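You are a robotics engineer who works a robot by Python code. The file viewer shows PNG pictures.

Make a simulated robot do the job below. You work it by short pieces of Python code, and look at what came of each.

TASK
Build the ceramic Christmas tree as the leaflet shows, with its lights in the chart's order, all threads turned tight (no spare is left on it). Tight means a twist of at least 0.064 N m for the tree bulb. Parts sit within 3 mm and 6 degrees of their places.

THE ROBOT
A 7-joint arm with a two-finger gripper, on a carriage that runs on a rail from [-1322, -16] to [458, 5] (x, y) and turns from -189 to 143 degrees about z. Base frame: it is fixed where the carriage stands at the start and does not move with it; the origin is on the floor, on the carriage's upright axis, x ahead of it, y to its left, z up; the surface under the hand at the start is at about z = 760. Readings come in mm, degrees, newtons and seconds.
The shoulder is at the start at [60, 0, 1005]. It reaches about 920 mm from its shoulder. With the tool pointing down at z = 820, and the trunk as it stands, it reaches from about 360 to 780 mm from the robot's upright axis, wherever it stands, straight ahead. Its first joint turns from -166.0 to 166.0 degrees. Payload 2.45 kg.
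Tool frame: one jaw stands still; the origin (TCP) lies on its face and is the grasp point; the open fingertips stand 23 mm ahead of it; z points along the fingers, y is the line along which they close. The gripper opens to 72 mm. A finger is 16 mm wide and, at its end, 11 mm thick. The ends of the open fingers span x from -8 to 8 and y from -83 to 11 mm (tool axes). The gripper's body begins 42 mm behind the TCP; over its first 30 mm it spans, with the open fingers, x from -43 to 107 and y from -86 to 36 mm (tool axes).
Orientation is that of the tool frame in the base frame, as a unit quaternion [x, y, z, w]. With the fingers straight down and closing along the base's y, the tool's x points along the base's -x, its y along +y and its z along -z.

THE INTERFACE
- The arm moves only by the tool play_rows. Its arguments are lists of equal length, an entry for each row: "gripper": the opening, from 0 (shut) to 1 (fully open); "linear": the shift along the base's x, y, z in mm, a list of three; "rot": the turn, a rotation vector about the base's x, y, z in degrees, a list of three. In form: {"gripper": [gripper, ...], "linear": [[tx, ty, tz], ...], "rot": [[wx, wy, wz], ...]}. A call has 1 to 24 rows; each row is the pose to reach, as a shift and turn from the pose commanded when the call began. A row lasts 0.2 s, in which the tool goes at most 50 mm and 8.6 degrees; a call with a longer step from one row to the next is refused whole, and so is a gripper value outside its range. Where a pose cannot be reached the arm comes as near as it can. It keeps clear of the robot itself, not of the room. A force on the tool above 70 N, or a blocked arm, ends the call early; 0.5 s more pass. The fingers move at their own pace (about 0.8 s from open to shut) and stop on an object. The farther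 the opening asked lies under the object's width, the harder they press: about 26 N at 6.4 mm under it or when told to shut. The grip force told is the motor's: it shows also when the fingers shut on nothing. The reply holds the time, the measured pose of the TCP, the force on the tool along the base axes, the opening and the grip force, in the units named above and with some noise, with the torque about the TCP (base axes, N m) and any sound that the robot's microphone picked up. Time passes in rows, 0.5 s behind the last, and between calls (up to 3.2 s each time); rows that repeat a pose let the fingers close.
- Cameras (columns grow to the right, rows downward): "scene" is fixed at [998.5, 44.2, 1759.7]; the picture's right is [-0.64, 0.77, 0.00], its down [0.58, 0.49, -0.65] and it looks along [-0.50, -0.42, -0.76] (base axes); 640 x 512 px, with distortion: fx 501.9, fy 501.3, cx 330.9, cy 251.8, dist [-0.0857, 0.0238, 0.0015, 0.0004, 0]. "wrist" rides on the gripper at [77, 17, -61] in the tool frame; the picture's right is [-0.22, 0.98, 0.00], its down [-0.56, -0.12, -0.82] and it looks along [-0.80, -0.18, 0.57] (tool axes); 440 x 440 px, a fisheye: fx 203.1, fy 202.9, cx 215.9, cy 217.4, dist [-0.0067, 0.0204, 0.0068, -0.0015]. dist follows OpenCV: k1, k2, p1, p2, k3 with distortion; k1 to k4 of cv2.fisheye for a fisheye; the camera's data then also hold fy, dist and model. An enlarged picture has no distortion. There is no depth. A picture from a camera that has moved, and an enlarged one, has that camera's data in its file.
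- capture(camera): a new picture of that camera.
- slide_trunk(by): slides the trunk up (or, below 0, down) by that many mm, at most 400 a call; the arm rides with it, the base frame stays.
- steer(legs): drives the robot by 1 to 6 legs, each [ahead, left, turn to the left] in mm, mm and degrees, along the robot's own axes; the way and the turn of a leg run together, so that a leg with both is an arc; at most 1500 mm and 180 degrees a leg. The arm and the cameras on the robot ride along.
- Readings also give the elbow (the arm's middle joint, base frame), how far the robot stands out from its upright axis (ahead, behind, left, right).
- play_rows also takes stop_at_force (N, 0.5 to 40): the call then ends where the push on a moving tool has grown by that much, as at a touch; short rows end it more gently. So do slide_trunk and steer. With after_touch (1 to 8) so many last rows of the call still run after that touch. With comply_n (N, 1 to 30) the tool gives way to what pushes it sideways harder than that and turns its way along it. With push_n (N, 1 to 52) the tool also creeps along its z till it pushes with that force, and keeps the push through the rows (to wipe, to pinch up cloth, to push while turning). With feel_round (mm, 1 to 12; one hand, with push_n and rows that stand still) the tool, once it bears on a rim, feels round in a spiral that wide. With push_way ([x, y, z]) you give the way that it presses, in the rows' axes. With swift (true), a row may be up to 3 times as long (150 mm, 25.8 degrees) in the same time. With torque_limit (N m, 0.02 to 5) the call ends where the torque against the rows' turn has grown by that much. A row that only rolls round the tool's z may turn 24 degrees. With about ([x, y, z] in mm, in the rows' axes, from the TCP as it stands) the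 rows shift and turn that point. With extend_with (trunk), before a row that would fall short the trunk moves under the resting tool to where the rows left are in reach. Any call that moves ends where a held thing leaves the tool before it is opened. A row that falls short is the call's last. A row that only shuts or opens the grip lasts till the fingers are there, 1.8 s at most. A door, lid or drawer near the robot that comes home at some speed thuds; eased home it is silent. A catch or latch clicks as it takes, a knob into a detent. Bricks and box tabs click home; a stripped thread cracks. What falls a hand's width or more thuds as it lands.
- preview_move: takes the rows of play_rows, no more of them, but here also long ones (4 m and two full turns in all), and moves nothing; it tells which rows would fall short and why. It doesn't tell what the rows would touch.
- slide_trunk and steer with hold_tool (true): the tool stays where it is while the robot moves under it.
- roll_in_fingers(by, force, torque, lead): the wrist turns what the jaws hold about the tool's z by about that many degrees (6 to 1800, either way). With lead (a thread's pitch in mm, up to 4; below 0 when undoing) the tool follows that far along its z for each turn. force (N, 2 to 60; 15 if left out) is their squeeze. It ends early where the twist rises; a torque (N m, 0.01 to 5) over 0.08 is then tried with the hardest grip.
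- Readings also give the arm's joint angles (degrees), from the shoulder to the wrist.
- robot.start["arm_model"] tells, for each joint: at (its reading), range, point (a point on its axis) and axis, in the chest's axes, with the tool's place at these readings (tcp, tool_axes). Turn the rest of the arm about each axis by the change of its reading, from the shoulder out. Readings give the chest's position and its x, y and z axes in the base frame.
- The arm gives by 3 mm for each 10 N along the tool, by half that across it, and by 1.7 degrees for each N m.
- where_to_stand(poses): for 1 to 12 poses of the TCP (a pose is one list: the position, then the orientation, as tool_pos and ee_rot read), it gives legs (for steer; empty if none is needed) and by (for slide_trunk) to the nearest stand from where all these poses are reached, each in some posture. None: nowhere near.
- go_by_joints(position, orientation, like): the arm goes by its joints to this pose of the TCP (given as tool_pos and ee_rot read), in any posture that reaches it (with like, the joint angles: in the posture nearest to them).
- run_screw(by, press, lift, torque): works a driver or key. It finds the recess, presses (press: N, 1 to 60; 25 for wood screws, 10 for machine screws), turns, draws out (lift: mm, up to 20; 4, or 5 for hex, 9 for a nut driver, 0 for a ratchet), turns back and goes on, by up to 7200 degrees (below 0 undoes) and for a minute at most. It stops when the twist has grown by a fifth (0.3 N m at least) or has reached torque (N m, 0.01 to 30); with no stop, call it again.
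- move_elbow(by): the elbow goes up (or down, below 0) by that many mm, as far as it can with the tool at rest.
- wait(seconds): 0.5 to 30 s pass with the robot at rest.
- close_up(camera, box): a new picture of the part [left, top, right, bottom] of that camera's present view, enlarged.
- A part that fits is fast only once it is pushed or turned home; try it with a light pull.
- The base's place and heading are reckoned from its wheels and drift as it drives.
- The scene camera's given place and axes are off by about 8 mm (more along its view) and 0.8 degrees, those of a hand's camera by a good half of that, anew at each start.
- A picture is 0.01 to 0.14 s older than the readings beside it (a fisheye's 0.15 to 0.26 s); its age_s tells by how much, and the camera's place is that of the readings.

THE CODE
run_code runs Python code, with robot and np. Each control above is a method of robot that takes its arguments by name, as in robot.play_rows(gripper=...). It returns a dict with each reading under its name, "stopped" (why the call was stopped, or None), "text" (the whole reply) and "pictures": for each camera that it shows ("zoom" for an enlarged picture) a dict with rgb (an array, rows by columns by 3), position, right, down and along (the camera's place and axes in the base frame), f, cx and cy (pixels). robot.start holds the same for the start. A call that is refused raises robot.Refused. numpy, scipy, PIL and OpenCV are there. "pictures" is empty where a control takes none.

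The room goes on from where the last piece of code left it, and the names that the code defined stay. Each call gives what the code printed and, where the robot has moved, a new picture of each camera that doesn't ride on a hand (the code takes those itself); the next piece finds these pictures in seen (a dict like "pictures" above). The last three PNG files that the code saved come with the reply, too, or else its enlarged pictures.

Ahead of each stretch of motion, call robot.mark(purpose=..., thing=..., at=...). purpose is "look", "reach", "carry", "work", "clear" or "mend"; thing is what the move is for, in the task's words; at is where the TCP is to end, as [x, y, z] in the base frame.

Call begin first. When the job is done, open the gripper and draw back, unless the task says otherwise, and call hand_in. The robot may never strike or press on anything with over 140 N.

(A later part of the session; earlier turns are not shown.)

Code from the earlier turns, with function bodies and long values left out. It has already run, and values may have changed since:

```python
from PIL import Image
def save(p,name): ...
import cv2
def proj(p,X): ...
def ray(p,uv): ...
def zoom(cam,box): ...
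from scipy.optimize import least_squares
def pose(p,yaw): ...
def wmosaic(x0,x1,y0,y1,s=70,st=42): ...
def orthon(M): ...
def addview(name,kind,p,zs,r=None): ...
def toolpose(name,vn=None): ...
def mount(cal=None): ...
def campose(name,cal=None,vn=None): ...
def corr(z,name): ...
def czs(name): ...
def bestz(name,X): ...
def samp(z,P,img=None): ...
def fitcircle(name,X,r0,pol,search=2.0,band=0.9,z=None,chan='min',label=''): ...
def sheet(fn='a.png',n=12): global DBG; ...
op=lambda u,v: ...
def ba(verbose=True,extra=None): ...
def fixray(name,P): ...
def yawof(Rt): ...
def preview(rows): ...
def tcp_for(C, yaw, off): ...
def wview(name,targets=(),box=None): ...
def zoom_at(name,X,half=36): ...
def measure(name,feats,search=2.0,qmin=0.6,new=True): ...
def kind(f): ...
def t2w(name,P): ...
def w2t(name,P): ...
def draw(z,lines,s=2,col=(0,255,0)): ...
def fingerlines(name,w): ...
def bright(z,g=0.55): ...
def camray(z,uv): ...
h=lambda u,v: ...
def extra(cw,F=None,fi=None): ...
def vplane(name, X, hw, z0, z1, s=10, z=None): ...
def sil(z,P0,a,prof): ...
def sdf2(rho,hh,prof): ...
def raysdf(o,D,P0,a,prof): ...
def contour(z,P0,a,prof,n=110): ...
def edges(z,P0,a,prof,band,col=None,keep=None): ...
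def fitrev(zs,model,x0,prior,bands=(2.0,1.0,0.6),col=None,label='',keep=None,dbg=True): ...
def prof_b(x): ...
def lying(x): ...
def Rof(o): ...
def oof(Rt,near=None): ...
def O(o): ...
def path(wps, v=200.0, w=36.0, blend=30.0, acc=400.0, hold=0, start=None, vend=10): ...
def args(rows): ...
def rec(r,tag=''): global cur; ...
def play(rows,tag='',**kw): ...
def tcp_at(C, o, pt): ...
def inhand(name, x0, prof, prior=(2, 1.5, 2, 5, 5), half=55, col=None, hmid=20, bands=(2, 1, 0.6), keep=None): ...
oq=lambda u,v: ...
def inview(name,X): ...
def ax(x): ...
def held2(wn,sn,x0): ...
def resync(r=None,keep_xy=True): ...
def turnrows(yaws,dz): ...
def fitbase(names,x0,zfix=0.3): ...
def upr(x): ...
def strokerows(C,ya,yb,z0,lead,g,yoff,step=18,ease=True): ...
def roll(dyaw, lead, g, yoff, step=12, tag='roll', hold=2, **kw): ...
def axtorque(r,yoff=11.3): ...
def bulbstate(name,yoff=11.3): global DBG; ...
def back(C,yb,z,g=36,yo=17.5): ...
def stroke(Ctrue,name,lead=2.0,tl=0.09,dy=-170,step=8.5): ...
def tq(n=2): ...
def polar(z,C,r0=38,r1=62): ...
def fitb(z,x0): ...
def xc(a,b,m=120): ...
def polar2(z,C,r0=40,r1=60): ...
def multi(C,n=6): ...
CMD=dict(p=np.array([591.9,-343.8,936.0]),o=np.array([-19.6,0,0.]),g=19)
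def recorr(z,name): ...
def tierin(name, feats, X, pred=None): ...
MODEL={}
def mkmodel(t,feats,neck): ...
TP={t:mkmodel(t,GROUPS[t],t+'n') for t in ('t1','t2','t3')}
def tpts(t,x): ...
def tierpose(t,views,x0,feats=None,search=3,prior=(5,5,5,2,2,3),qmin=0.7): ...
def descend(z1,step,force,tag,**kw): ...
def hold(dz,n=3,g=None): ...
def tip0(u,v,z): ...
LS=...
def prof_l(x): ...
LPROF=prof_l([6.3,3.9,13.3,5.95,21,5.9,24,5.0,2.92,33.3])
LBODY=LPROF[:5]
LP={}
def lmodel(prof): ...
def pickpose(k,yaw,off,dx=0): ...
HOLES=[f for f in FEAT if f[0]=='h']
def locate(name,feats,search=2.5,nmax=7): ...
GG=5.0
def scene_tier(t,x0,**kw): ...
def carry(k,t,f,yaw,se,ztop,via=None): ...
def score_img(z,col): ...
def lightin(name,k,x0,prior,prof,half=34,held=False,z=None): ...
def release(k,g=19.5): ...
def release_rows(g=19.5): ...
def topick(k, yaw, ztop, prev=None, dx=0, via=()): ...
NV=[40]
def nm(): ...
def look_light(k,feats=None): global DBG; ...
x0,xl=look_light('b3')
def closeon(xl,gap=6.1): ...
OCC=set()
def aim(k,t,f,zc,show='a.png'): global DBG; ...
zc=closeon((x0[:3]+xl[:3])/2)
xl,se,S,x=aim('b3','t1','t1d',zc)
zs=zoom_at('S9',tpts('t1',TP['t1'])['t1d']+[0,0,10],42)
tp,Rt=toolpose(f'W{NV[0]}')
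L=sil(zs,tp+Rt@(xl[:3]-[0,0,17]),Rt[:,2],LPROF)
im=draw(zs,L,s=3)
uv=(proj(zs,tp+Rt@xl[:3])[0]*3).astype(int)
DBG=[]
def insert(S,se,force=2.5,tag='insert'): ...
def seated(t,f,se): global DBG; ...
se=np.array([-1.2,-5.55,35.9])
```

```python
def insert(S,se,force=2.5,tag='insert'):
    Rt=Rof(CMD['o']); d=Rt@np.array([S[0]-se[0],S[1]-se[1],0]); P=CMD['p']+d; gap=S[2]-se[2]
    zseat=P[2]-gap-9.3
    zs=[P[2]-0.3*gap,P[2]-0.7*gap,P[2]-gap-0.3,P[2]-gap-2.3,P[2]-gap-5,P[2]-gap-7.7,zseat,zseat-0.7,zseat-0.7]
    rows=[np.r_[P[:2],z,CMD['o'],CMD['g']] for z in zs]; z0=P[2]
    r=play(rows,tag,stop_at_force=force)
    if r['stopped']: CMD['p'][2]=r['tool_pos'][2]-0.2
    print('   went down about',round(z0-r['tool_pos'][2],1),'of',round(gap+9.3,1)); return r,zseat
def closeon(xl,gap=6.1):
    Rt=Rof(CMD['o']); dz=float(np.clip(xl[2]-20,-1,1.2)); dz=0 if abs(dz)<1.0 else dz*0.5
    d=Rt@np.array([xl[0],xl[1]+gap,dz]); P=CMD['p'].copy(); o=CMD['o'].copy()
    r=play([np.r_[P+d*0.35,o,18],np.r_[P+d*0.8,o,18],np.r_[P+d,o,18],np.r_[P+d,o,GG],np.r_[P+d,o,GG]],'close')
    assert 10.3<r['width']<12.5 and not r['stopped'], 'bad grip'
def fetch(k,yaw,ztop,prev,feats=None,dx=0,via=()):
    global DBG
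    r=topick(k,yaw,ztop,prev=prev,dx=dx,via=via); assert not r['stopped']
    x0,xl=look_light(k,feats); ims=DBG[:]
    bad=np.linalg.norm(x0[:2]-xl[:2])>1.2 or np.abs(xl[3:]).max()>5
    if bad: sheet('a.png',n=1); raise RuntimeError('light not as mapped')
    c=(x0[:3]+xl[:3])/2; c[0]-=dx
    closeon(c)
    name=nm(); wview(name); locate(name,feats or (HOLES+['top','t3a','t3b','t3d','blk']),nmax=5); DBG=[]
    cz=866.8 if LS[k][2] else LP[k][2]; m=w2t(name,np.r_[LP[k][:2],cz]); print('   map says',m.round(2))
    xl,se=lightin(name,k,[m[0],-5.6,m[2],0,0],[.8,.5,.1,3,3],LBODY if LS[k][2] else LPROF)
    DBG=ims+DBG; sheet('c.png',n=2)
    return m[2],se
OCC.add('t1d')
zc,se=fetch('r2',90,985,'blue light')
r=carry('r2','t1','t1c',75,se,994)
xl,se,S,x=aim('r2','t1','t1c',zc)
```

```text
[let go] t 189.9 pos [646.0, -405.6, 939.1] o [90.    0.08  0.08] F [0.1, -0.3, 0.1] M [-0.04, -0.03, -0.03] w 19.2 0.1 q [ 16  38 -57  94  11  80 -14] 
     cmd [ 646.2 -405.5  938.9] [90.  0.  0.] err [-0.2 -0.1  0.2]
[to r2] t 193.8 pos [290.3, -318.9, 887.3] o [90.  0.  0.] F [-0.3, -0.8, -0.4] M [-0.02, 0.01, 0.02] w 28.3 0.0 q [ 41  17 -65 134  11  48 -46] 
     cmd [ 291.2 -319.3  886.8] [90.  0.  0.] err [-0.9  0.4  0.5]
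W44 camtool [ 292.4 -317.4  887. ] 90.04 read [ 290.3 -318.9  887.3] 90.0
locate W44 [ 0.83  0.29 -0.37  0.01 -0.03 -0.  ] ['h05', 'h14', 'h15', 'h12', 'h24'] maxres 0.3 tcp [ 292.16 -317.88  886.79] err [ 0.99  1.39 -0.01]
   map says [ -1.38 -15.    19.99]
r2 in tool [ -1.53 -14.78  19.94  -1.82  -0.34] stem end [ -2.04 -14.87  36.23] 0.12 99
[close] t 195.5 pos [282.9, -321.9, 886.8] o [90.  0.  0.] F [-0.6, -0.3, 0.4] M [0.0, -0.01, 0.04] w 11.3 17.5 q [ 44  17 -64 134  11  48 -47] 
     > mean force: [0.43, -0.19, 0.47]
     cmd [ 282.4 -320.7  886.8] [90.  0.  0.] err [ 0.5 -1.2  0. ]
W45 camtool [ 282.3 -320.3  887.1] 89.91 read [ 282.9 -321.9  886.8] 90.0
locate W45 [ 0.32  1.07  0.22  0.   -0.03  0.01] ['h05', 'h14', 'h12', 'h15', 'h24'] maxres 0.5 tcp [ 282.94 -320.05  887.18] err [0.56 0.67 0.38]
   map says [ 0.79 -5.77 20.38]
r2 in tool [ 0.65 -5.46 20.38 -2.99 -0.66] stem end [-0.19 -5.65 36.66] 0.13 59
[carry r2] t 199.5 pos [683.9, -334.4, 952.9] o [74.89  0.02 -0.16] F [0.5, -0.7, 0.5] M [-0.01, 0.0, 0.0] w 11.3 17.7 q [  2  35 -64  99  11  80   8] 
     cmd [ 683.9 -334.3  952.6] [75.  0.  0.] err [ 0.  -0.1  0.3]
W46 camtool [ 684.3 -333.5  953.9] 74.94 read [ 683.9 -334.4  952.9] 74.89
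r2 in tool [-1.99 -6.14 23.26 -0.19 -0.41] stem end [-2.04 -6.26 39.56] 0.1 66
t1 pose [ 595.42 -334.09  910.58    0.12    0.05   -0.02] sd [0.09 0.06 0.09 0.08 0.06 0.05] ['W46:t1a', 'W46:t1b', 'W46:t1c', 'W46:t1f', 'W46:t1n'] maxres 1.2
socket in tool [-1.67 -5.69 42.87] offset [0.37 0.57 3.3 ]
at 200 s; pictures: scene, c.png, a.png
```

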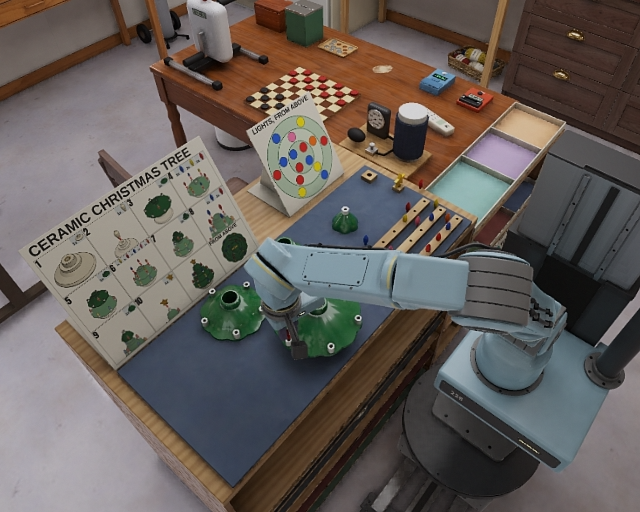

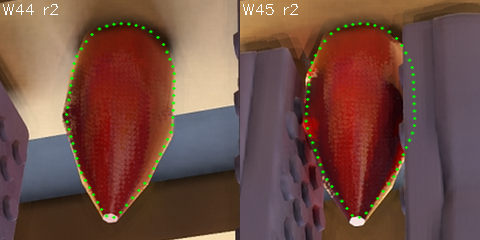

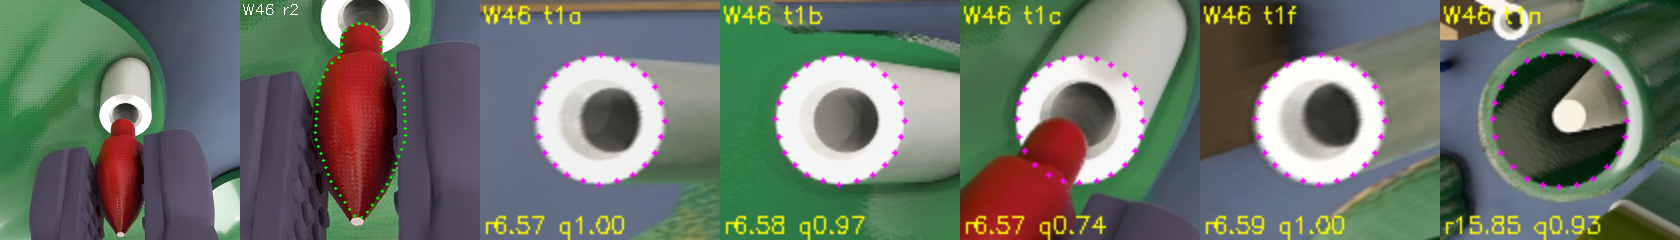

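```python
def fitrev(zs,model,x0,prior,bands=(2.0,1.0,0.6),col=None,label='',keep=None,dbg=True):
    x0=np.array(x0,float); x=x0.copy()
    for band in bands:
        P0,a,prof=model(x); E=[edges(z,P0,a,prof,band,col,keep) for z in zs]; D=[ray(z,uv) if len(uv) else np.zeros((0,3)) for z,uv in zip(zs,E)]
        c=max(0.7,band)
        def raw(x):
            P0,a,prof=model(x); return np.concatenate([raysdf(np.array(z['position']),d,P0,a,prof) for z,d in zip(zs,D) if len(d)])
        def f(x):
            e=raw(x)/0.2; return np.r_[0.6*np.sign(e)*c*np.sqrt(np.log1p((e/c)**2)),(x-x0)/np.array(prior)]
        s=least_squares(f,x,x_scale=np.minimum(np.array(prior,float),1),max_nfev=25); x=s.x
    P0,a,prof=model(x); res=np.abs(raw(x))
    if dbg:
        for z in zs:
            p,_=contour(z,P0,a,prof,60); c=(p.min(0)+p.max(0))/2; hw=np.ptp(p,axis=0).max()*0.62; k=120/hw
            M=np.array([[k,0,120-k*c[0]],[0,k,120-k*c[1]]]); im=cv2.warpAffine(np.asarray(z['rgb']).astype(np.uint8),M,(240,240),flags=cv2.INTER_CUBIC)
            for q in (p-c)*k+120: cv2.circle(im,(int(q[0]*16),int(q[1]*16)),14,(0,255,0),-1,cv2.LINE_AA,4)
            cv2.putText(im,label,(2,14),0,0.5,(255,255,255),1); DBG.append(im)
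    return x,float(np.median(res)),int((res<0.3).sum())
DBG=[]
xl,se=lightin('W46','r2',[0.5,-5.6,zc,0,0],[.8,.5,.05,3,3],LPROF,half=38); print((S-se).round(2))
Image.fromarray(cv2.resize(DBG[0],(600,600))).save('a.png'); DBG=[]
```

```text
r2 in tool [ 0.78 -5.37 20.38 -2.67 -1.27] stem end [ 0.03 -5.72 36.66] 0.13 70
[-1.7   0.04  6.21]
at 200 s; pictures: a.png
```

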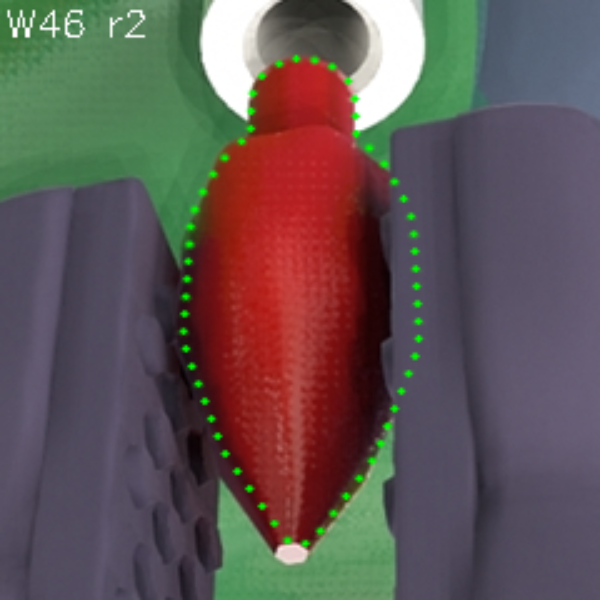

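```python
E0=np.array([0.2,0.65])
def put(k,t,f,S,se,x):
    name=f'W{NV[0]}'; tp,Rt=toolpose(name)
    true=tp+(tpts(t,TP[t])[f]-tpts(t,x)[f]); e=(true-CMD['p'])[:2]
    adj=Rt.T@np.r_[0.5*np.clip(e-E0,-1.2,1.2),0]; print('   arm error now',e.round(2),'adj',adj.round(2))
    r,zseat=insert(S+adj,se)
    OCC.add(f); dep=seated(t,f,se)
    assert dep>7.3,'not in'
put('r2','t1','t1c',S,se,x)
```

```text
arm error now [0.29 1.45] adj [ 0.4  -0.06 -0.  ]
[insert] t 201.7 pos [682.7, -335.8, 938.0] o [74.89  0.02 -0.16] F [0.5, -0.2, -0.3] M [0.0, -0.01, -0.02] w 11.3 17.5 q [  2  36 -63 100  13  78   7] STOP: stopped in row 8: the force on the tool changed by as much as was asked; the commanded pose now lies on the row's line, as far along as the tool got
     > stopped in row 8: the force on the tool changed by as much as was asked; the commanded pose now lies on the row's line, as far along as the tool got
     cmd [ 683.5 -335.5  936.4] [75.  0.  0.] err [-0.8 -0.3  1.6]
   went down about 14.6 of 15.5
W47 camtool [ 683.8 -335.   938.7] 74.86 read [ 682.7 -335.8  938. ] 74.89
t1 pose [ 595.28 -333.22  911.35    0.11    0.1    -0.16] sd [0.16 0.06 0.11 0.08 0.07 0.06] ['W47:t1a', 'W47:t1b', 'W47:t1f', 'W47:t1n'] maxres 0.2
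socket in tool [ 0.55 -5.47 27.16] stem depth 9.5
at 202 s; pictures: scene, b.png
```

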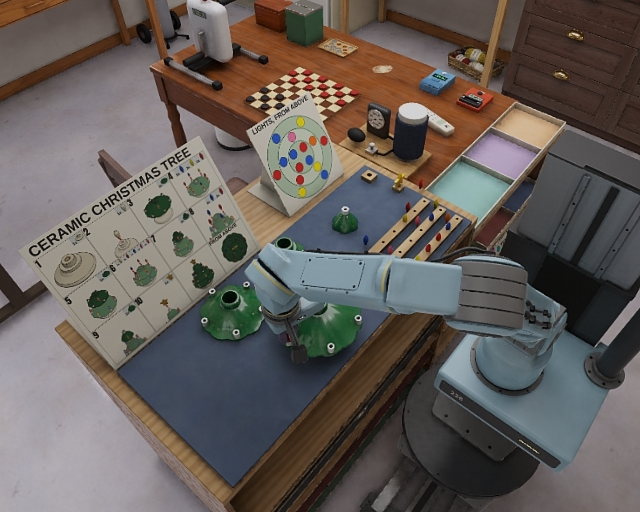

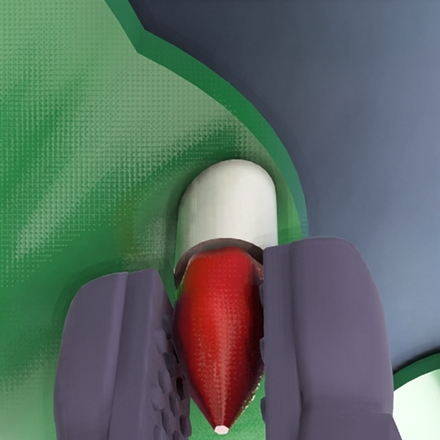

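```python
def fetch(k,yaw,ztop,prev,feats=None,dx=0,via=()):
    global DBG
    feats=feats or FE
    r=topick(k,yaw,ztop,prev=prev,dx=dx,via=via); assert not r['stopped']
    x0,xl=look_light(k,feats); ims=DBG[:]
    bad=np.linalg.norm(x0[:2]-xl[:2])>1.2 or np.abs(xl[3:]).max()>5
    if bad: sheet('a.png',n=1); raise RuntimeError('light not as mapped')
    c=(x0[:3]+xl[:3])/2; c[0]-=dx
    e=(toolpose(f'W{NV[0]}')[0]-CMD['p'])[:2]; adj=Rof(CMD['o']).T@np.r_[0.5*np.clip(e-E0,-1.2,1.2),0]
    closeon(c+[adj[0],0,0])
    name=nm(); wview(name); locate(name,feats,nmax=5); DBG=[]
    ez=toolpose(name)[0][2]-CMD['p'][2]
    if abs(ez-0.1)>0.4: CMD['p'][2]+=0.7*(ez-0.1)
    cz=866.8 if LS[k][2] else LP[k][2]; m=w2t(name,np.r_[LP[k][:2],cz]); print('   map says',m.round(2))
    xl,se=lightin(name,k,[m[0],-5.6,m[2],0,0],[.8,.5,.05,1.5,2],LBODY if LS[k][2] else LPROF)
    DBG=ims+DBG; sheet('c.png',n=2)
    return m[2],se
FE=HOLES+['top','t3a','t3b','t3d','blk']
def aim(k,t,f,zc,se0,show='a.png'):
    global DBG
    name=nm(); p=wview(name); DBG=[]
    xl,se=lightin(name,k,[se0[0],-5.6,zc,0,0],[.8,.5,.05,3,3],LPROF,half=38)
    x=tierpose(t,[name],TP[t],feats=[g for g in MODEL[t] if g not in OCC],prior=(2,2,1.0,.15,.15,1),qmin=0.62)
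    S=w2t(name,tpts(t,x)[f]); print('socket in tool',S.round(2),'offset',(S-se).round(2))
    zw=zoom('wrist',[165,115,255,205]); DBG=[cv2.resize(zw['rgb'],(240,240))]+DBG
    Image.fromarray(np.hstack([cv2.resize(i,(240,240)) for i in DBG[:7]])).save(show); DBG=[]
    assert np.linalg.norm((S-se)[:2])<3 and np.linalg.norm((se-se0)[:2])<1.3 and 2.5<(S-se)[2]<8, 'aim doubtful'
    return xl,se,S,x
def one(k,pyaw,t,f,yaw,ztop,zback,prev,via=None,dx=0):
    global LAST
    zc,se0=fetch(k,pyaw,zback,prev,dx=dx)
    r=carry(k,t,f,yaw,se0,ztop,via=via); assert not r['stopped']
    LAST=(k,t,f,zc,se0)
    xl,se,S,x=aim(k,t,f,zc,se0)
    put(k,t,f,S,se,x)
one('y1',90,'t1','t1b',90,990,985,'red light')
```

```text
[let go] t 202.9 pos [685.8, -336.1, 939.9] o [75.05 -0.14 -0.18] F [-0.2, -0.1, -0.4] M [0.0, 0.0, 0.01] w 19.3 0.0 q [  3  36 -63  99  13  79   7] 
     cmd [ 686.6 -336.3  939.3] [75.  0.  0.] err [-0.8  0.2  0.6]
[to y1] t 207.3 pos [244.6, -367.3, 886.9] o [90.   -0.32  0.  ] F [0.0, 0.5, 0.4] M [0.0, -0.04, 0.02] w 28.4 0.1 q [ 56  24 -59 125  15  54 -58] 
     cmd [ 246.9 -367.7  886.8] [90.  0.  0.] err [-2.3  0.4  0.1]
W48 camtool [ 246.4 -365.7  886.8] 89.91 read [ 244.6 -367.3  886.9] 90.0
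locate W48 [ 0.97  0.11 -0.02 -0.01 -0.04 -0.  ] ['h12', 'h14', 'h24', 'h21', 'h10'] maxres 0.5 tcp [ 246.46 -366.39  886.83] err [-0.46  1.31  0.03]
   map says [ -1.21 -13.55  20.02]
y1 in tool [ -1.48 -13.39  19.96   0.84   0.31] stem end [ -1.24 -13.3   36.26] 0.1 106
[close] t 208.7 pos [238.8, -366.7, 886.6] o [90.   -0.32  0.  ] F [0.0, 0.8, -0.8] M [-0.02, 0.02, 0.02] w 10.9 17.2 q [ 57  24 -59 124  15  54 -59] 
     > mean force: [0.28, -0.18, 0.06]
     cmd [ 239.6 -368.7  886.8] [90.  0.  0.] err [-0.8  2.  -0.2]
W49 camtool [ 238.9 -366.6  888.1] 89.94 read [ 238.8 -366.7  886.6] 90.0
locate W49 [ 0.3  -0.51 -0.07 -0.01  0.01  0.  ] ['h12', 'h14', 'h21', 'h24', 'h10'] maxres 0.6 tcp [ 239.15 -367.18  887.27] err [-0.41  1.53  0.47]
   map says [-0.41 -6.26 20.47]
y1 in tool [-0.65 -5.88 20.46  0.01 -0.08] stem end [-0.65 -5.9  36.76] 0.2 48
[carry y1] t 212.6 pos [641.7, -260.5, 952.2] o [90.    0.08 -0.24] F [0.3, 0.2, -0.6] M [0.0, -0.01, 0.05] w 10.9 17.2 q [ -6  19 -58 114   2  66  11] 
     cmd [ 642.8 -260.5  952.9] [90.  0.  0.] err [-1.1  0.  -0.7]
W50 camtool [ 641.9 -261.   953.1] 89.9 read [ 641.7 -260.5  952.2] 90.0
y1 in tool [-0.72 -5.38 20.47 -1.28 -1.4 ] stem end [-1.09 -5.78 36.76] 0.06 68
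t1 pose [ 594.91 -332.99  911.4     0.09    0.05   -0.12] sd [0.47 0.37 0.46 0.14 0.14 0.12] ['W50:t1a', 'W50:t1f'] maxres 0.1
socket in tool [-0.53 -5.45 41.17] offset [0.55 0.33 4.41]
   arm error now [-0.59 -0.12] adj [-0.39 -0.39 -0.  ]
[insert] t 214.6 pos [643.1, -261.7, 939.1] o [90.    0.08 -0.24] F [0.7, -0.3, 0.0] M [-0.01, -0.02, 0.0] w 10.9 17.4 q [ -5  21 -57 115   4  64  10] 
     cmd [ 642.8 -260.4  938.5] [90.  0.  0.] err [ 0.3 -1.3  0.6]
   went down about 13.8 of 13.7
W51 camtool [ 643.  -259.8  940.3] 89.84 read [ 643.1 -261.7  939.1] 90.0
t1 pose [ 595.49 -333.27  911.17    0.09    0.05   -0.29] sd [0.47 0.37 0.4  0.14 0.14 0.12] ['W51:t1a', 'W51:t1f'] maxres 0.1
socket in tool [-0.96 -5.87 28.42] stem depth 8.3
at 215 s; pictures: scene, c.png, a.png, b.png
```

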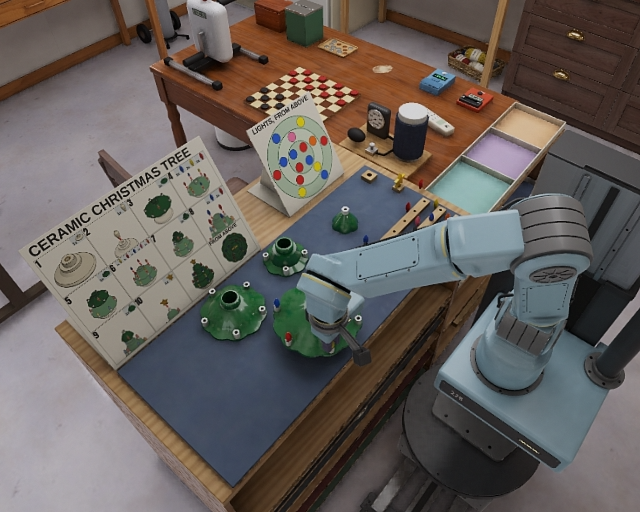

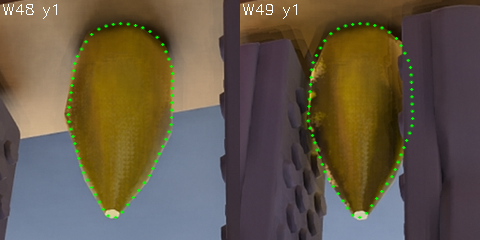

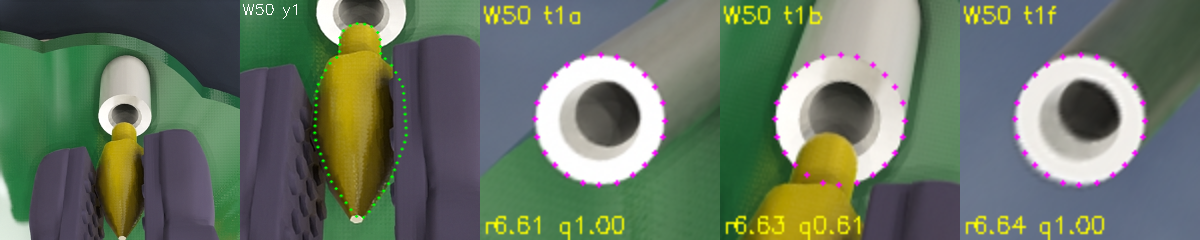

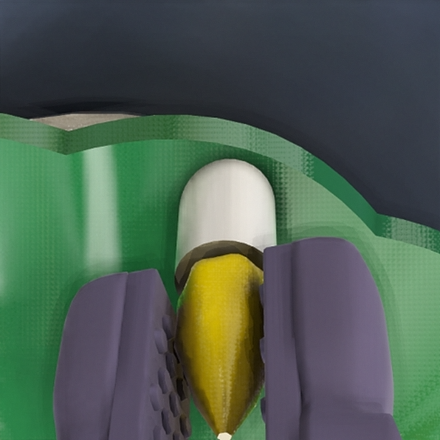

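```python
RT={'n':15.9}
def tierpose(t,views,x0,feats=None,search=3,prior=(5,5,5,2,2,3),qmin=0.7):
    x0=np.array(x0,float); P=tpts(t,x0); ob=[]
    for name in views:
        for f in (feats if feats is not None else MODEL[t]):
            if not inview(name,P[f]): continue
            r0,pol,ch=kind(f); d=np.linalg.norm(P[f]-campose(name)[0]); wr=VIEWS[name]['kind']=='wrist'
            z,mg=bestz(name,P[f]) if not wr else (None,0)
            if z is None or mg<70:
                try: z=zoom_at(name,P[f],max(30 if wr else 42,VIEWS[name]['pic']['f']*(r0*1.4+search)/d))
                except robot.Refused: continue
            m=fitcircle(name,P[f],r0,pol,search=search,chan=ch,label=f,z=z)
            if m and m['q']>qmin and abs(m['r']-r0)<0.2+0.01*r0: ob.append((name,f,m))
    def fun(x):
        P=tpts(t,x); out=[]
        for name,f,m in ob:
            o,Rc=campose(name); sg=(0.05+0.2*m['px'])/m['q']**2; out.append(np.cross(Rc@(P[f]-o),m['ray'])/sg)
            out.append([(m['r']*np.linalg.norm(P[f]-o)/m['dist']-kind(f)[0])/(0.5*sg+0.003*kind(f)[0])])
        e=np.concatenate(out) if out else np.zeros(0)
        return np.r_[np.sign(e)*2*np.sqrt(2*(np.sqrt(1+(e/2)**2)-1)),(x-x0)/np.array(prior)]
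    s=least_squares(fun,x0); sd=np.sqrt(np.diag(np.linalg.inv(s.jac.T@s.jac)))
    print(t,'pose',s.x.round(2),'sd',sd.round(2),[f for n,f,m in ob],'maxres',np.abs(s.fun[:-6]).max().round(1) if ob else None)
    global NOB; NOB=[f for n,f,m in ob]
    return s.x
def aim(k,t,f,zc,se0,show='a.png'):
    global DBG
    name=nm(); p=wview(name); DBG=[]
    xl,se=lightin(name,k,[se0[0],-5.6,zc,0,0],[.8,.5,.05,3,3],LPROF,half=38)
    x=tierpose(t,[name],TP[t]+[0,0,-0.3,0,0,0],feats=[g for g in MODEL[t] if g not in OCC],prior=(1.5,1.5,0.6,.15,.15,0.7),qmin=0.5)
    S=w2t(name,tpts(t,x)[f]); print('socket in tool',S.round(2),'offset',(S-se).round(2))
    zw=zoom('wrist',[165,115,255,205]); DBG=[cv2.resize(zw['rgb'],(240,240))]+DBG
    Image.fromarray(np.hstack([cv2.resize(i,(240,240)) for i in DBG[:7]])).save(show); DBG=[]
    assert len(NOB)>0 and np.linalg.norm((S-se)[:2])<3 and np.linalg.norm((se-se0)[:2])<1.3 and 2.5<(S-se)[2]<8, 'aim doubtful'
    return xl,se,S,x
def insert(S,se,force=2.5,tag='insert'):
    Rt=Rof(CMD['o']); d=Rt@np.array([S[0]-se[0],S[1]-se[1],0]); P=CMD['p']+d; gap=S[2]-se[2]
    zseat=P[2]-gap-9.3
    zs=[P[2]-0.3*gap,P[2]-0.7*gap,P[2]-gap-0.3,P[2]-gap-2.3,P[2]-gap-5,P[2]-gap-7.9,zseat-0.3,zseat-1.1,zseat-1.1]
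    rows=[np.r_[P[:2],z,CMD['o'],CMD['g']] for z in zs]; z0=P[2]
    r=play(rows,tag,stop_at_force=force)
    if r['stopped']: CMD['p'][2]=r['tool_pos'][2]-0.5
    print('   went down about',round(z0-r['tool_pos'][2],1),'of',round(gap+9.3,1)); return r,zseat
def seated(t,f,se):
    global DBG
    name=nm(); p=wview(name)
    x=tierpose(t,[name],TP[t],feats=[g for g in MODEL[t] if g not in OCC and g!=f],prior=(1.,1.,.5,.15,.15,0.7)); DBG=[]
    S=w2t(name,tpts(t,x)[f]); dep=se[2]-S[2]; print('socket in tool',S.round(2),'stem depth',round(dep,1))
    save(zoom('wrist',[165,115,255,205]),'b.png'); return dep
TP['t1'][5]=-0.2
one('b4',90,'t1','t1a',90,965,985,'yellow light')
```

```text
[let go] t 215.8 pos [645.2, -259.5, 941.1] o [90.    0.08 -0.24] F [-0.6, -0.5, 0.6] M [-0.02, 0.05, -0.03] w 19.1 0.0 q [ -5  21 -56 115   4  65  10] 
     cmd [ 646.  -260.4  940. ] [90.  0.  0.] err [-0.8  0.9  1.1]
[to b4] t 219.1 pos [437.0, -332.4, 885.6] o [90.    0.08 -0.24] F [0.1, -0.4, -0.1] M [0.02, -0.01, 0.01] w 28.2 0.1 q [ 24  19 -58 130  12  50 -22] 
     cmd [ 437.2 -332.6  884.4] [90.  0.  0.] err [-0.2  0.2  1.2]
W52 camtool [ 436.1 -330.8  885.3] 89.84 read [ 437.  -332.4  885.6] 90.0
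locate W52 [ 0.67 -0.11 -0.19 -0.03 -0.    0.  ] ['h05', 'h15', 'h14', 'h24'] maxres 0.4 tcp [ 437.23 -331.7   885.29] err [0.07 0.86 0.85]
   map says [ -0.9  -14.15  20.79]
b4 in tool [ -0.97 -14.04  20.76   0.09  -0.37] stem end [ -0.94 -14.14  37.05] 0.06 102
[close] t 220.5 pos [428.7, -333.4, 885.3] o [90.    0.08 -0.24] F [-0.4, 0.0, -0.2] M [0.01, 0.01, -0.01] w 10.9 17.6 q [ 25  19 -58 130  12  49 -24] 
     > mean force: [-0.18, 0.18, 0.11]
     cmd [ 429.2 -333.4  884.4] [90.  0.  0.] err [-0.5 -0.   0.9]
W53 camtool [ 429.5 -333.4  884.9] 89.77 read [ 428.7 -333.4  885.3] 90.0
locate W53 [-0.02  0.37 -0.03 -0.01 -0.01 -0.02] ['h05', 'h15', 'h25', 'h14', 'h24'] maxres 0.3 tcp [ 429.09 -333.05  885.07] err [-0.08  0.34  0.63]
   map says [ 0.44 -6.01 20.61]
b4 in tool [ 0.34 -5.6  20.61  0.16  0.11] stem end [ 0.39 -5.57 36.91] 0.06 66
[carry b4] t 222.9 pos [559.9, -261.7, 954.0] o [90.    0.08 -0.24] F [-0.5, 0.2, -0.8] M [-0.02, -0.02, -0.02] w 10.9 16.9 q [ -8   9 -63 124  -6  61  12] 
     cmd [ 559.8 -261.4  953.1] [90.  0.  0.] err [ 0.1 -0.3  0.9]
W54 camtool [ 559.1 -261.3  954.8] 89.81 read [ 559.9 -261.7  954. ] 90.0
b4 in tool [ 0.48 -5.54 20.61 -0.91 -0.19] stem end [ 0.23 -5.6  36.91] 0.1 71
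t1 pose [ 593.62 -333.66  911.23    0.11    0.02   -0.28] sd [0.14 0.22 0.17 0.15 0.15 0.15] ['t1a', 't1n'] maxres 0.9
socket in tool [-0.15 -7.13 42.97] offset [-0.37 -1.53  6.06]
   arm error now [1.41 0.54] adj [-0.06  0.6   0.  ]
[insert] t 224.5 pos [558.6, -262.3, 946.4] o [90.    0.08 -0.24] F [0.4, 0.0, -0.3] M [-0.02, 0.0, 0.03] w 10.9 16.9 q [ -7  10 -62 125  -4  60  11] STOP: stopped in row 6: the force on the tool changed by as much as was asked; the commanded pose now lies on the row's line, as far along as the tool got
     > stopped in row 6: the force on the tool changed by as much as was asked; the commanded pose now lies on the row's line, as far along as the tool got
     cmd [ 558.9 -261.9  936.6] [90.  0.  0.] err [-0.3 -0.4  9.8]
   went down about 6.7 of 15.4
W55 camtool [ 559.4 -260.2  946. ] 89.81 read [ 558.6 -262.3  946.4] 90.0
t1 pose [ 595.08 -332.88  911.17    0.1     0.03   -0.2 ] sd [0.17 0.61 0.25 0.15 0.15 0.7 ] ['t1n'] maxres 0.4
socket in tool [ 0.28 -5.28 34.85] stem depth 2.1
Traceback (most recent call last):
  File "code82", line 50, in <module>
    one('b4',90,'t1','t1a',90,965,985,'yellow light')
    ~~~^^^^^^^^^^^^^^^^^^^^^^^^^^^^^^^^^^^^^^^^^^^^^^
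  File "code81", line 35, in one
    put(k,t,f,S,se,x)
    ~~~^^^^^^^^^^^^^^
  File "code80", line 8, in put
    assert dep>7.3,'not in'
           ^^^^^^^
AssertionError: not in
at 225 s; pictures: scene, c.png, a.png, b.png
```

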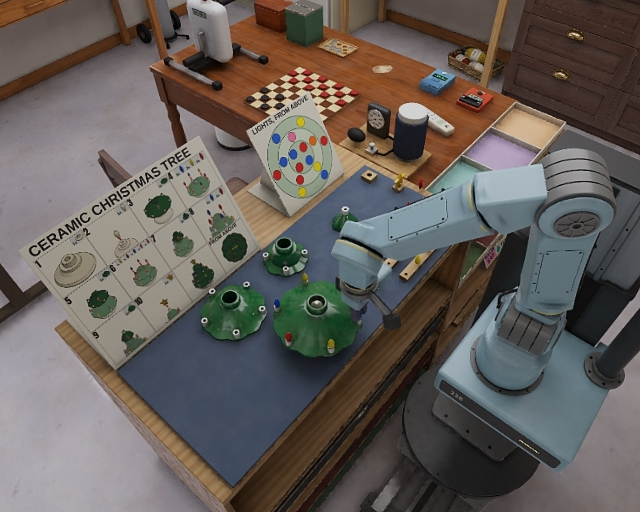

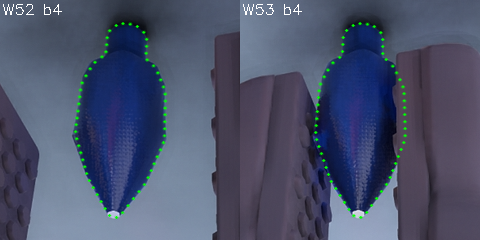

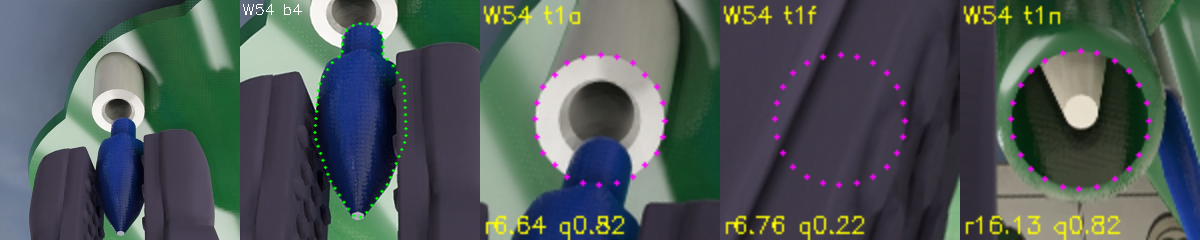

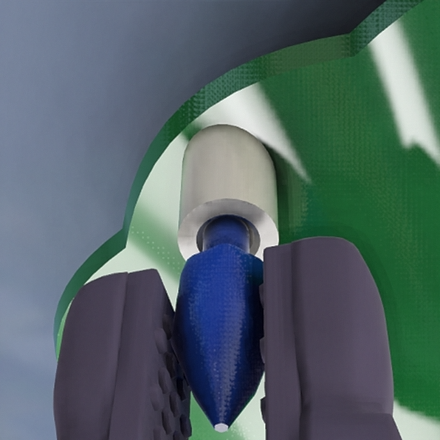

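```python
k,t,f,zc,se0=LAST; name=f'W{NV[0]}'; DBG=[]
xl,se=lightin(name,k,[se0[0],-5.6,zc,0,0],[.8,.5,.05,3,3],LBODY,half=38)
x=tierpose(t,[name],TP[t],feats=[f,'t1n'],prior=(1.5,1.5,0.6,.15,.15,0.7),qmin=0.4)
S=w2t(name,tpts(t,x)[f]); print(S.round(2),se.round(2))
Image.fromarray(np.hstack([cv2.resize(i,(400,400)) for i in DBG])).save('a.png'); DBG=[]
```

```text
b4 in tool [ 0.48 -5.47 20.61 -0.7   0.4 ] stem end [ 0.28 -5.35 36.91] 0.07 58
t1 pose [ 595.06 -332.8   911.21    0.1     0.03   -0.2 ] sd [0.18 0.71 0.29 0.15 0.15 0.7 ] ['t1n'] maxres 0.3
[ 0.37 -5.29 34.81] [ 0.28 -5.35 36.91]
at 225 s; pictures: a.png
```

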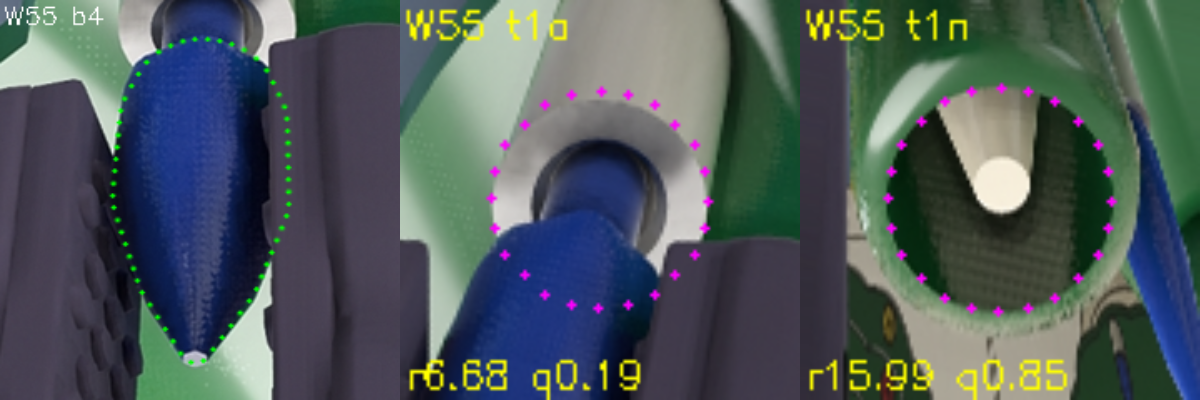

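```python
def push_on(t,f,se,left,force=3.5):
    P=CMD['p'].copy()
    zs=list(P[2]-np.arange(1.5,left+0.8,2.2))+[P[2]-left-0.9]*2
    r=play([np.r_[P[:2],z,CMD['o'],CMD['g']] for z in zs],'push on',stop_at_force=force)
    if r['stopped']: CMD['p'][2]=r['tool_pos'][2]-0.5
    return seated(t,f,se)
dep=push_on(t,f,se,7.2)
```

```text
[push on] t 225.8 pos [559.7, -260.3, 937.9] o [90.    0.08 -0.24] F [0.1, 0.2, 1.7] M [0.03, -0.01, 0.01] w 10.9 17.6 q [ -6  11 -62 126  -2  58  10] 
     cmd [ 558.9 -261.9  937.8] [90.  0.  0.] err [0.8 1.6 0.1]
W56 camtool [ 559.5 -260.9  938.3] 89.84 read [ 559.7 -260.3  937.9] 90.0
t1 pose [ 595.68 -332.09  910.57    0.09    0.04   -0.2 ] sd [0.18 0.63 0.24 0.15 0.15 0.7 ] ['t1n'] maxres 0.2
socket in tool [ 0.41 -5.22 27.36] stem depth 9.5
at 226 s; pictures: scene, b.png
```

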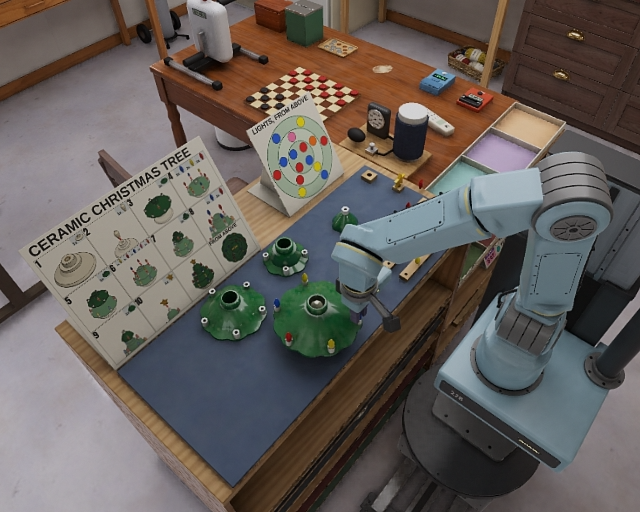

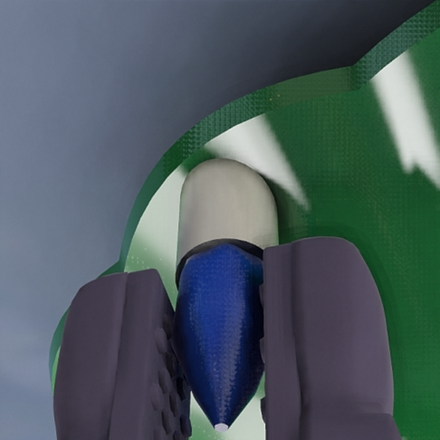

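```python
def put(k,t,f,S,se,x):
    name=f'W{NV[0]}'; tp,Rt=toolpose(name)
    true=tp+(tpts(t,TP[t])[f]-tpts(t,x)[f]); e=(true-CMD['p'])[:2]
    adj=Rt.T@np.r_[0.3*np.clip(e-E0,-1.2,1.2),0]; print('   arm error now',e.round(2),'adj',adj.round(2))
    r,zseat=insert(S+adj,se,force=3.5)
    OCC.add(f); dep=seated(t,f,se)
    if 1.5<dep<=7.3: dep=push_on(t,f,se,9.3-dep)
    assert dep>7.3,'not in'
pr=np.array([np.r_[pickpose(k,y,14),y,0,0,28] for k,y in (('r1',90),('y0',90),('r0',90),('b0',60),('r4',90))])
print(robot.preview_move(**args(pr))['text'])
one('r1',90,'t1','t1f',90,968,975,'blue light')
```

```text
every row is in reach
[let go] t 226.9 pos [561.1, -261.5, 938.5] o [90.    0.08 -0.24] F [-0.8, 0.6, -0.5] M [0.01, -0.05, -0.02] w 19.3 0.2 q [ -6  11 -62 125  -2  59  10] 
     cmd [ 562.1 -261.9  939.3] [90.  0.  0.] err [-1.   0.4 -0.8]
[to r1] t 230.3 pos [291.5, -270.3, 886.8] o [89.76  0.   -0.32] F [-0.2, -0.3, -0.1] M [-0.04, -0.01, -0.01] w 28.5 0.2 q [ -5 -23 -89 142 -48  51  18] 
     cmd [ 290.5 -271.4  886.8] [90.  0.  0.] err [1.  1.1 0. ]
W57 camtool [ 290.8 -270.3  887.9] 89.79 read [ 291.5 -270.3  886.8] 89.76
locate W57 [ 0.19  0.52 -0.12 -0.   -0.    0.02] ['h05', 'h14', 'h15', 'h24'] maxres 0.4 tcp [ 291.34 -269.77  887.23] err [0.83 1.59 0.43]
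   map says [ -1.63 -14.93  20.35]
r1 in tool [ -1.67 -14.6   20.36  -1.2   -0.5 ] stem end [ -2.01 -14.74  36.66] 0.12 94
[close] t 231.9 pos [282.2, -271.6, 887.5] o [89.84 -0.08 -0.24] F [-0.1, -0.1, -0.3] M [0.0, -0.02, -0.02] w 11.1 17.6 q [ -4 -24 -90 141 -49  52  17] 
     > mean force: [0.38, -0.25, -0.13]
     cmd [ 281.9 -272.5  886.8] [90.  0.  0.] err [0.3 0.9 0.7]
W58 camtool [ 281.2 -270.9  887.1] 89.83 read [ 282.2 -271.6  887.5] 89.84
locate W58 [ 0.69 -0.37 -0.57  0.01 -0.01  0.02] ['h05', 'h14', 'h15', 'h24'] maxres 0.7 tcp [ 282.41 -271.61  886.71] err [ 0.56  0.94 -0.09]
   map says [ 0.24 -5.98 19.88]
r1 in tool [ 0.06 -5.49 19.88 -1.56 -0.65] stem end [-0.39 -5.68 36.18] 0.15 56
[carry r1] t 234.9 pos [517.5, -331.4, 951.6] o [90.    0.16  0.  ] F [-1.1, -0.8, 0.7] M [0.01, 0.04, -0.04] w 11.1 17.5 q [ -60  -22 -106  118  -44   68   38] 
     cmd [ 518.2 -332.3  952.2] [90.  0.  0.] err [-0.7  0.9 -0.6]
W59 camtool [ 519.7 -332.   951.5] 89.88 read [ 517.5 -331.4  951.6] 90.0
r1 in tool [-0.07 -5.48 19.88 -2.01 -1.35] stem end [-0.64 -5.87 36.17] 0.13 64
t1 pose [ 595.89 -333.05  910.04    0.09    0.01    0.19] sd [0.09 0.24 0.19 0.15 0.14 0.2 ] ['t1f', 't1n'] maxres 0.3
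socket in tool [-1.73 -5.65 41.47] offset [-1.09  0.22  5.3 ]
   arm error now [-0.06  1.25] adj [ 0.18 -0.08  0.  ]
[insert] t 237.2 pos [518.3, -332.0, 937.7] o [90.  0.  0.] F [0.0, 0.9, 1.2] M [0.01, -0.02, 0.01] w 11.1 18.2 q [ -62  -24 -108  120  -45   66   41] STOP: stopped in row 9: the force on the tool changed by as much as was asked; the commanded pose now lies on the row's line, as far along as the tool got
     > stopped in row 9: the force on the tool changed by as much as was asked; the commanded pose now lies on the row's line, as far along as the tool got
     cmd [ 518.4 -333.2  936.5] [90.  0.  0.] err [-0.1  1.2  1.2]
   went down about 14.5 of 14.6
W60 camtool [ 519.  -332.3  936.7] 89.9 read [ 518.3 -332.   937.7] 90.0
t1 pose [ 595.61 -332.59  911.07    0.09    0.04   -0.2 ] sd [0.37 0.42 0.28 0.15 0.15 0.7 ] ['t1n'] maxres 0.2
socket in tool [-0.18 -5.95 26.1 ] stem depth 10.1
at 237 s; pictures: scene, c.png, a.png, b.png
```

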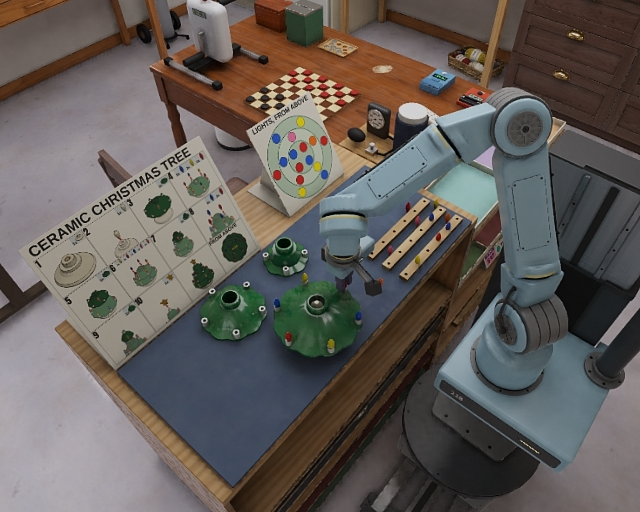

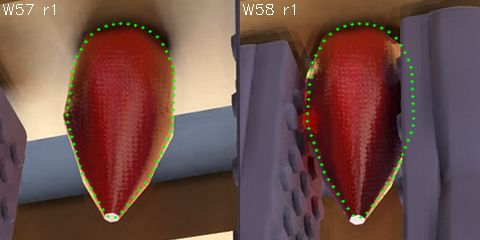

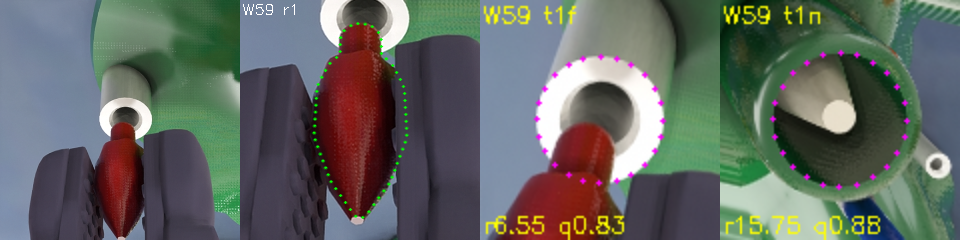

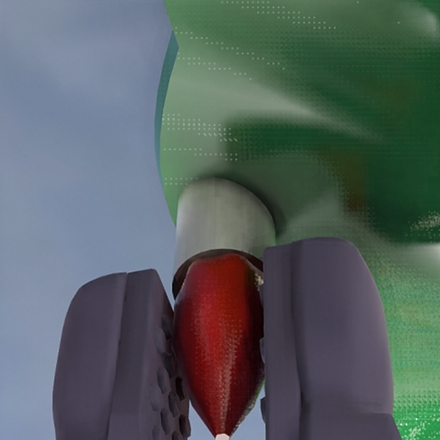

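```python
def totier(t,yaw,ztop,prev,label,via=()):
    P=CMD['p'].copy()
    y0=CMD['o'][0]; c=TP[t]; T=tcp_at([c[0],c[1],c[2]+44.3],yaw,[0,-29,0])
    Pr=release_rows()[-1]
    zt=max(ztop,P[2]+44)
    wps=[(np.r_[Pr[:2],zt],y0,None,110)]+[(v,y0+(yaw-y0)*0.6,58) for v in via]+[(np.r_[T[:2],max(T[2]+60,min(zt,985))],yaw,58),(T+[0,0,22],yaw,None,75),(T,yaw,None,45)]
    rows=path(wps,blend=[16]+[40]*len(via)+[24,5],hold=1,start=dict(p=Pr[:3],o=Pr[3:6],g=Pr[6]))
    pv=robot.preview_move(**args(rows[np.unique(np.linspace(0,len(rows)-1,min(24,len(rows))).round().astype(int))]))['text']; print(pv)
    assert 'every row' in pv
    robot.mark(purpose='clear',thing=prev,at=(P+[0,0,28]).round(1).tolist())
    play(release_rows(),'let go')
    robot.mark(purpose='reach',thing=label,at=tcp_at([c[0],c[1],c[2]+44.3],yaw,[0,-21,0]).round(1).tolist())
    return play(rows,'to '+t)
r=totier('t2',90,985,'red light','middle tier')
name=nm(); p=wview(name); DBG=[]
x=tierpose('t2',[name],TP['t2'],prior=(2,2,1.5,.2,.2,1)); ct=w2t(name,x[:3]); print('centre in tool',ct.round(2)); sheet()
Image.fromarray(cv2.resize(p['rgb'],(660,660))).save('b.png')
```

```text
every row is in reach
[let go] t 238.3 pos [520.6, -333.3, 940.0] o [90.  0.  0.] F [0.3, -0.2, 0.0] M [0.01, 0.05, 0.0] w 19.4 0.2 q [ -62  -24 -108  119  -45   66   41] 
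     cmd [ 521.6 -333.2  938.7] [90.  0.  0.] err [-1.  -0.1  1.3]
[to t2] t 241.6 pos [711.0, -495.0, 915.9] o [90.  0.  0.] F [0.1, 0.1, 0.0] M [-0.04, -0.02, 0.0] w 57.4 0.1 q [-102  -54 -125   66  -71   95   34] 
     cmd [ 713.  -496.1  915.3] [90.  0.  0.] err [-2.   1.1  0.6]
W61 camtool [ 712.4 -496.1  916.3] 89.8 read [ 711.  -495.   915.9] 90.0
t2 pose [ 684.01 -496.09  867.92    0.04    0.04    0.83] sd [0.05 0.07 0.1  0.09 0.11 0.05] ['t2a', 't2b', 't2d', 't2e'] maxres 0.3
centre in tool [ -0.61 -27.69  48.17]
at 242 s; pictures: scene, a.png, b.png
```

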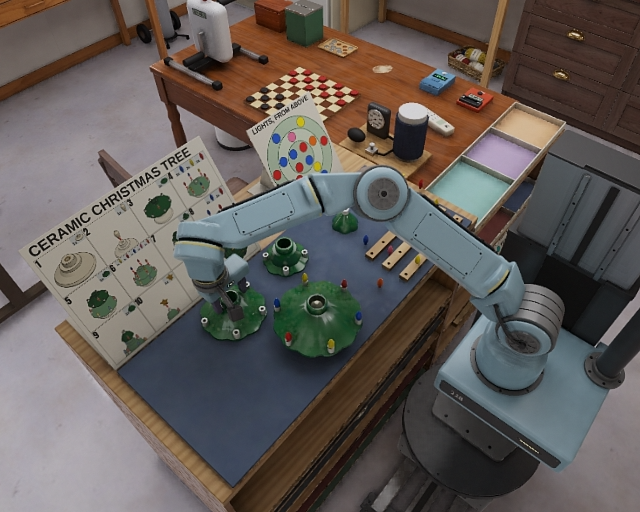

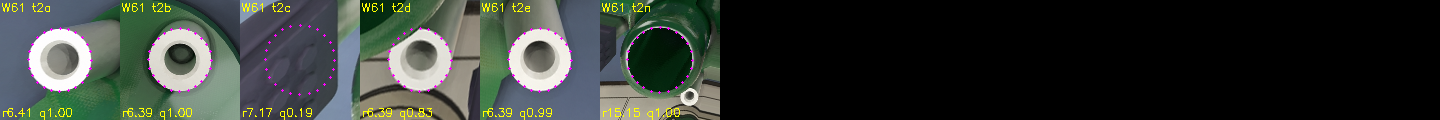

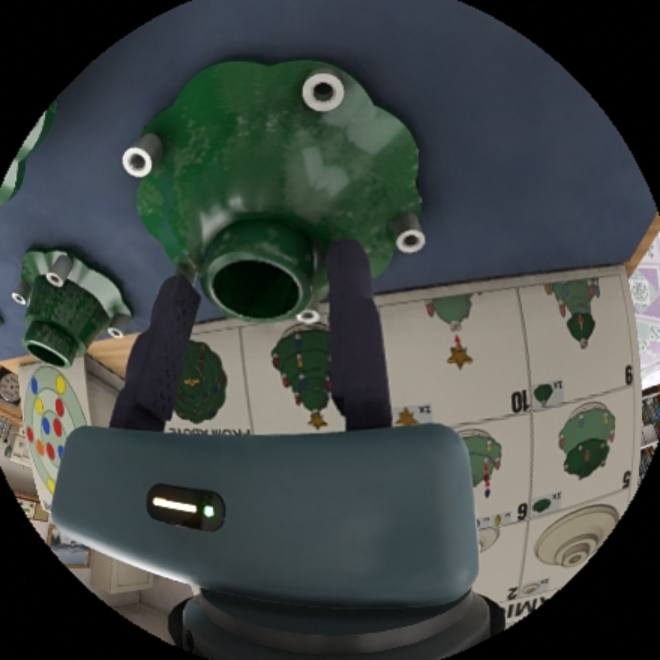

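```python
Rt=Rof(CMD['o']); d=Rt@np.array([ct[0]+0.3,ct[1]+21.3,2.0]); P=CMD['p'].copy(); o=CMD['o'].copy()
r=play([np.r_[P+d*0.4,o,50],np.r_[P+d*0.85,o,50],np.r_[P+d,o,50],np.r_[P+d,o,50]],'in')
name=nm(); p=wview(name); DBG=[]
x=tierpose('t2',[name],TP['t2'],prior=(2,2,2.5,.2,.2,1)); ct=w2t(name,x[:3]); print('centre in tool',ct.round(2)); DBG=[]
xs=scene_tier('t1',TP['t1'],feats=['t1n'],prior=(3,3,.05,.05,.05,.1)); DBG=[]
save(zoom_at('S9',np.array([596,-333,915]),46),'a.png')
```

```text
[in] t 242.6 pos [705.7, -495.0, 914.3] o [90.  0.  0.] F [0.2, 0.8, 0.7] M [-0.02, -0.03, -0.01] w 49.3 0.1 q [-101  -54 -125   67  -71   94   34] 
     cmd [ 706.6 -496.4  913.3] [90.  0.  0.] err [-0.9  1.4  1. ]
W62 camtool [ 706.8 -495.5  914.6] 89.91 read [ 705.7 -495.   914.3] 90.0
t2 pose [ 683.88 -495.95  871.82    0.01    0.03    0.79] sd [0.05 0.06 0.11 0.15 0.12 0.06] ['t2a', 't2b', 't2e', 't2n'] maxres 0.7
centre in tool [ -0.73 -22.42  42.61]
t1 pose [ 595.33 -332.54  911.01    0.1     0.03   -0.2 ] sd [0.18 0.17 0.05 0.05 0.05 0.1 ] ['t1n'] maxres 0.8
at 243 s; pictures: scene, a.png
```

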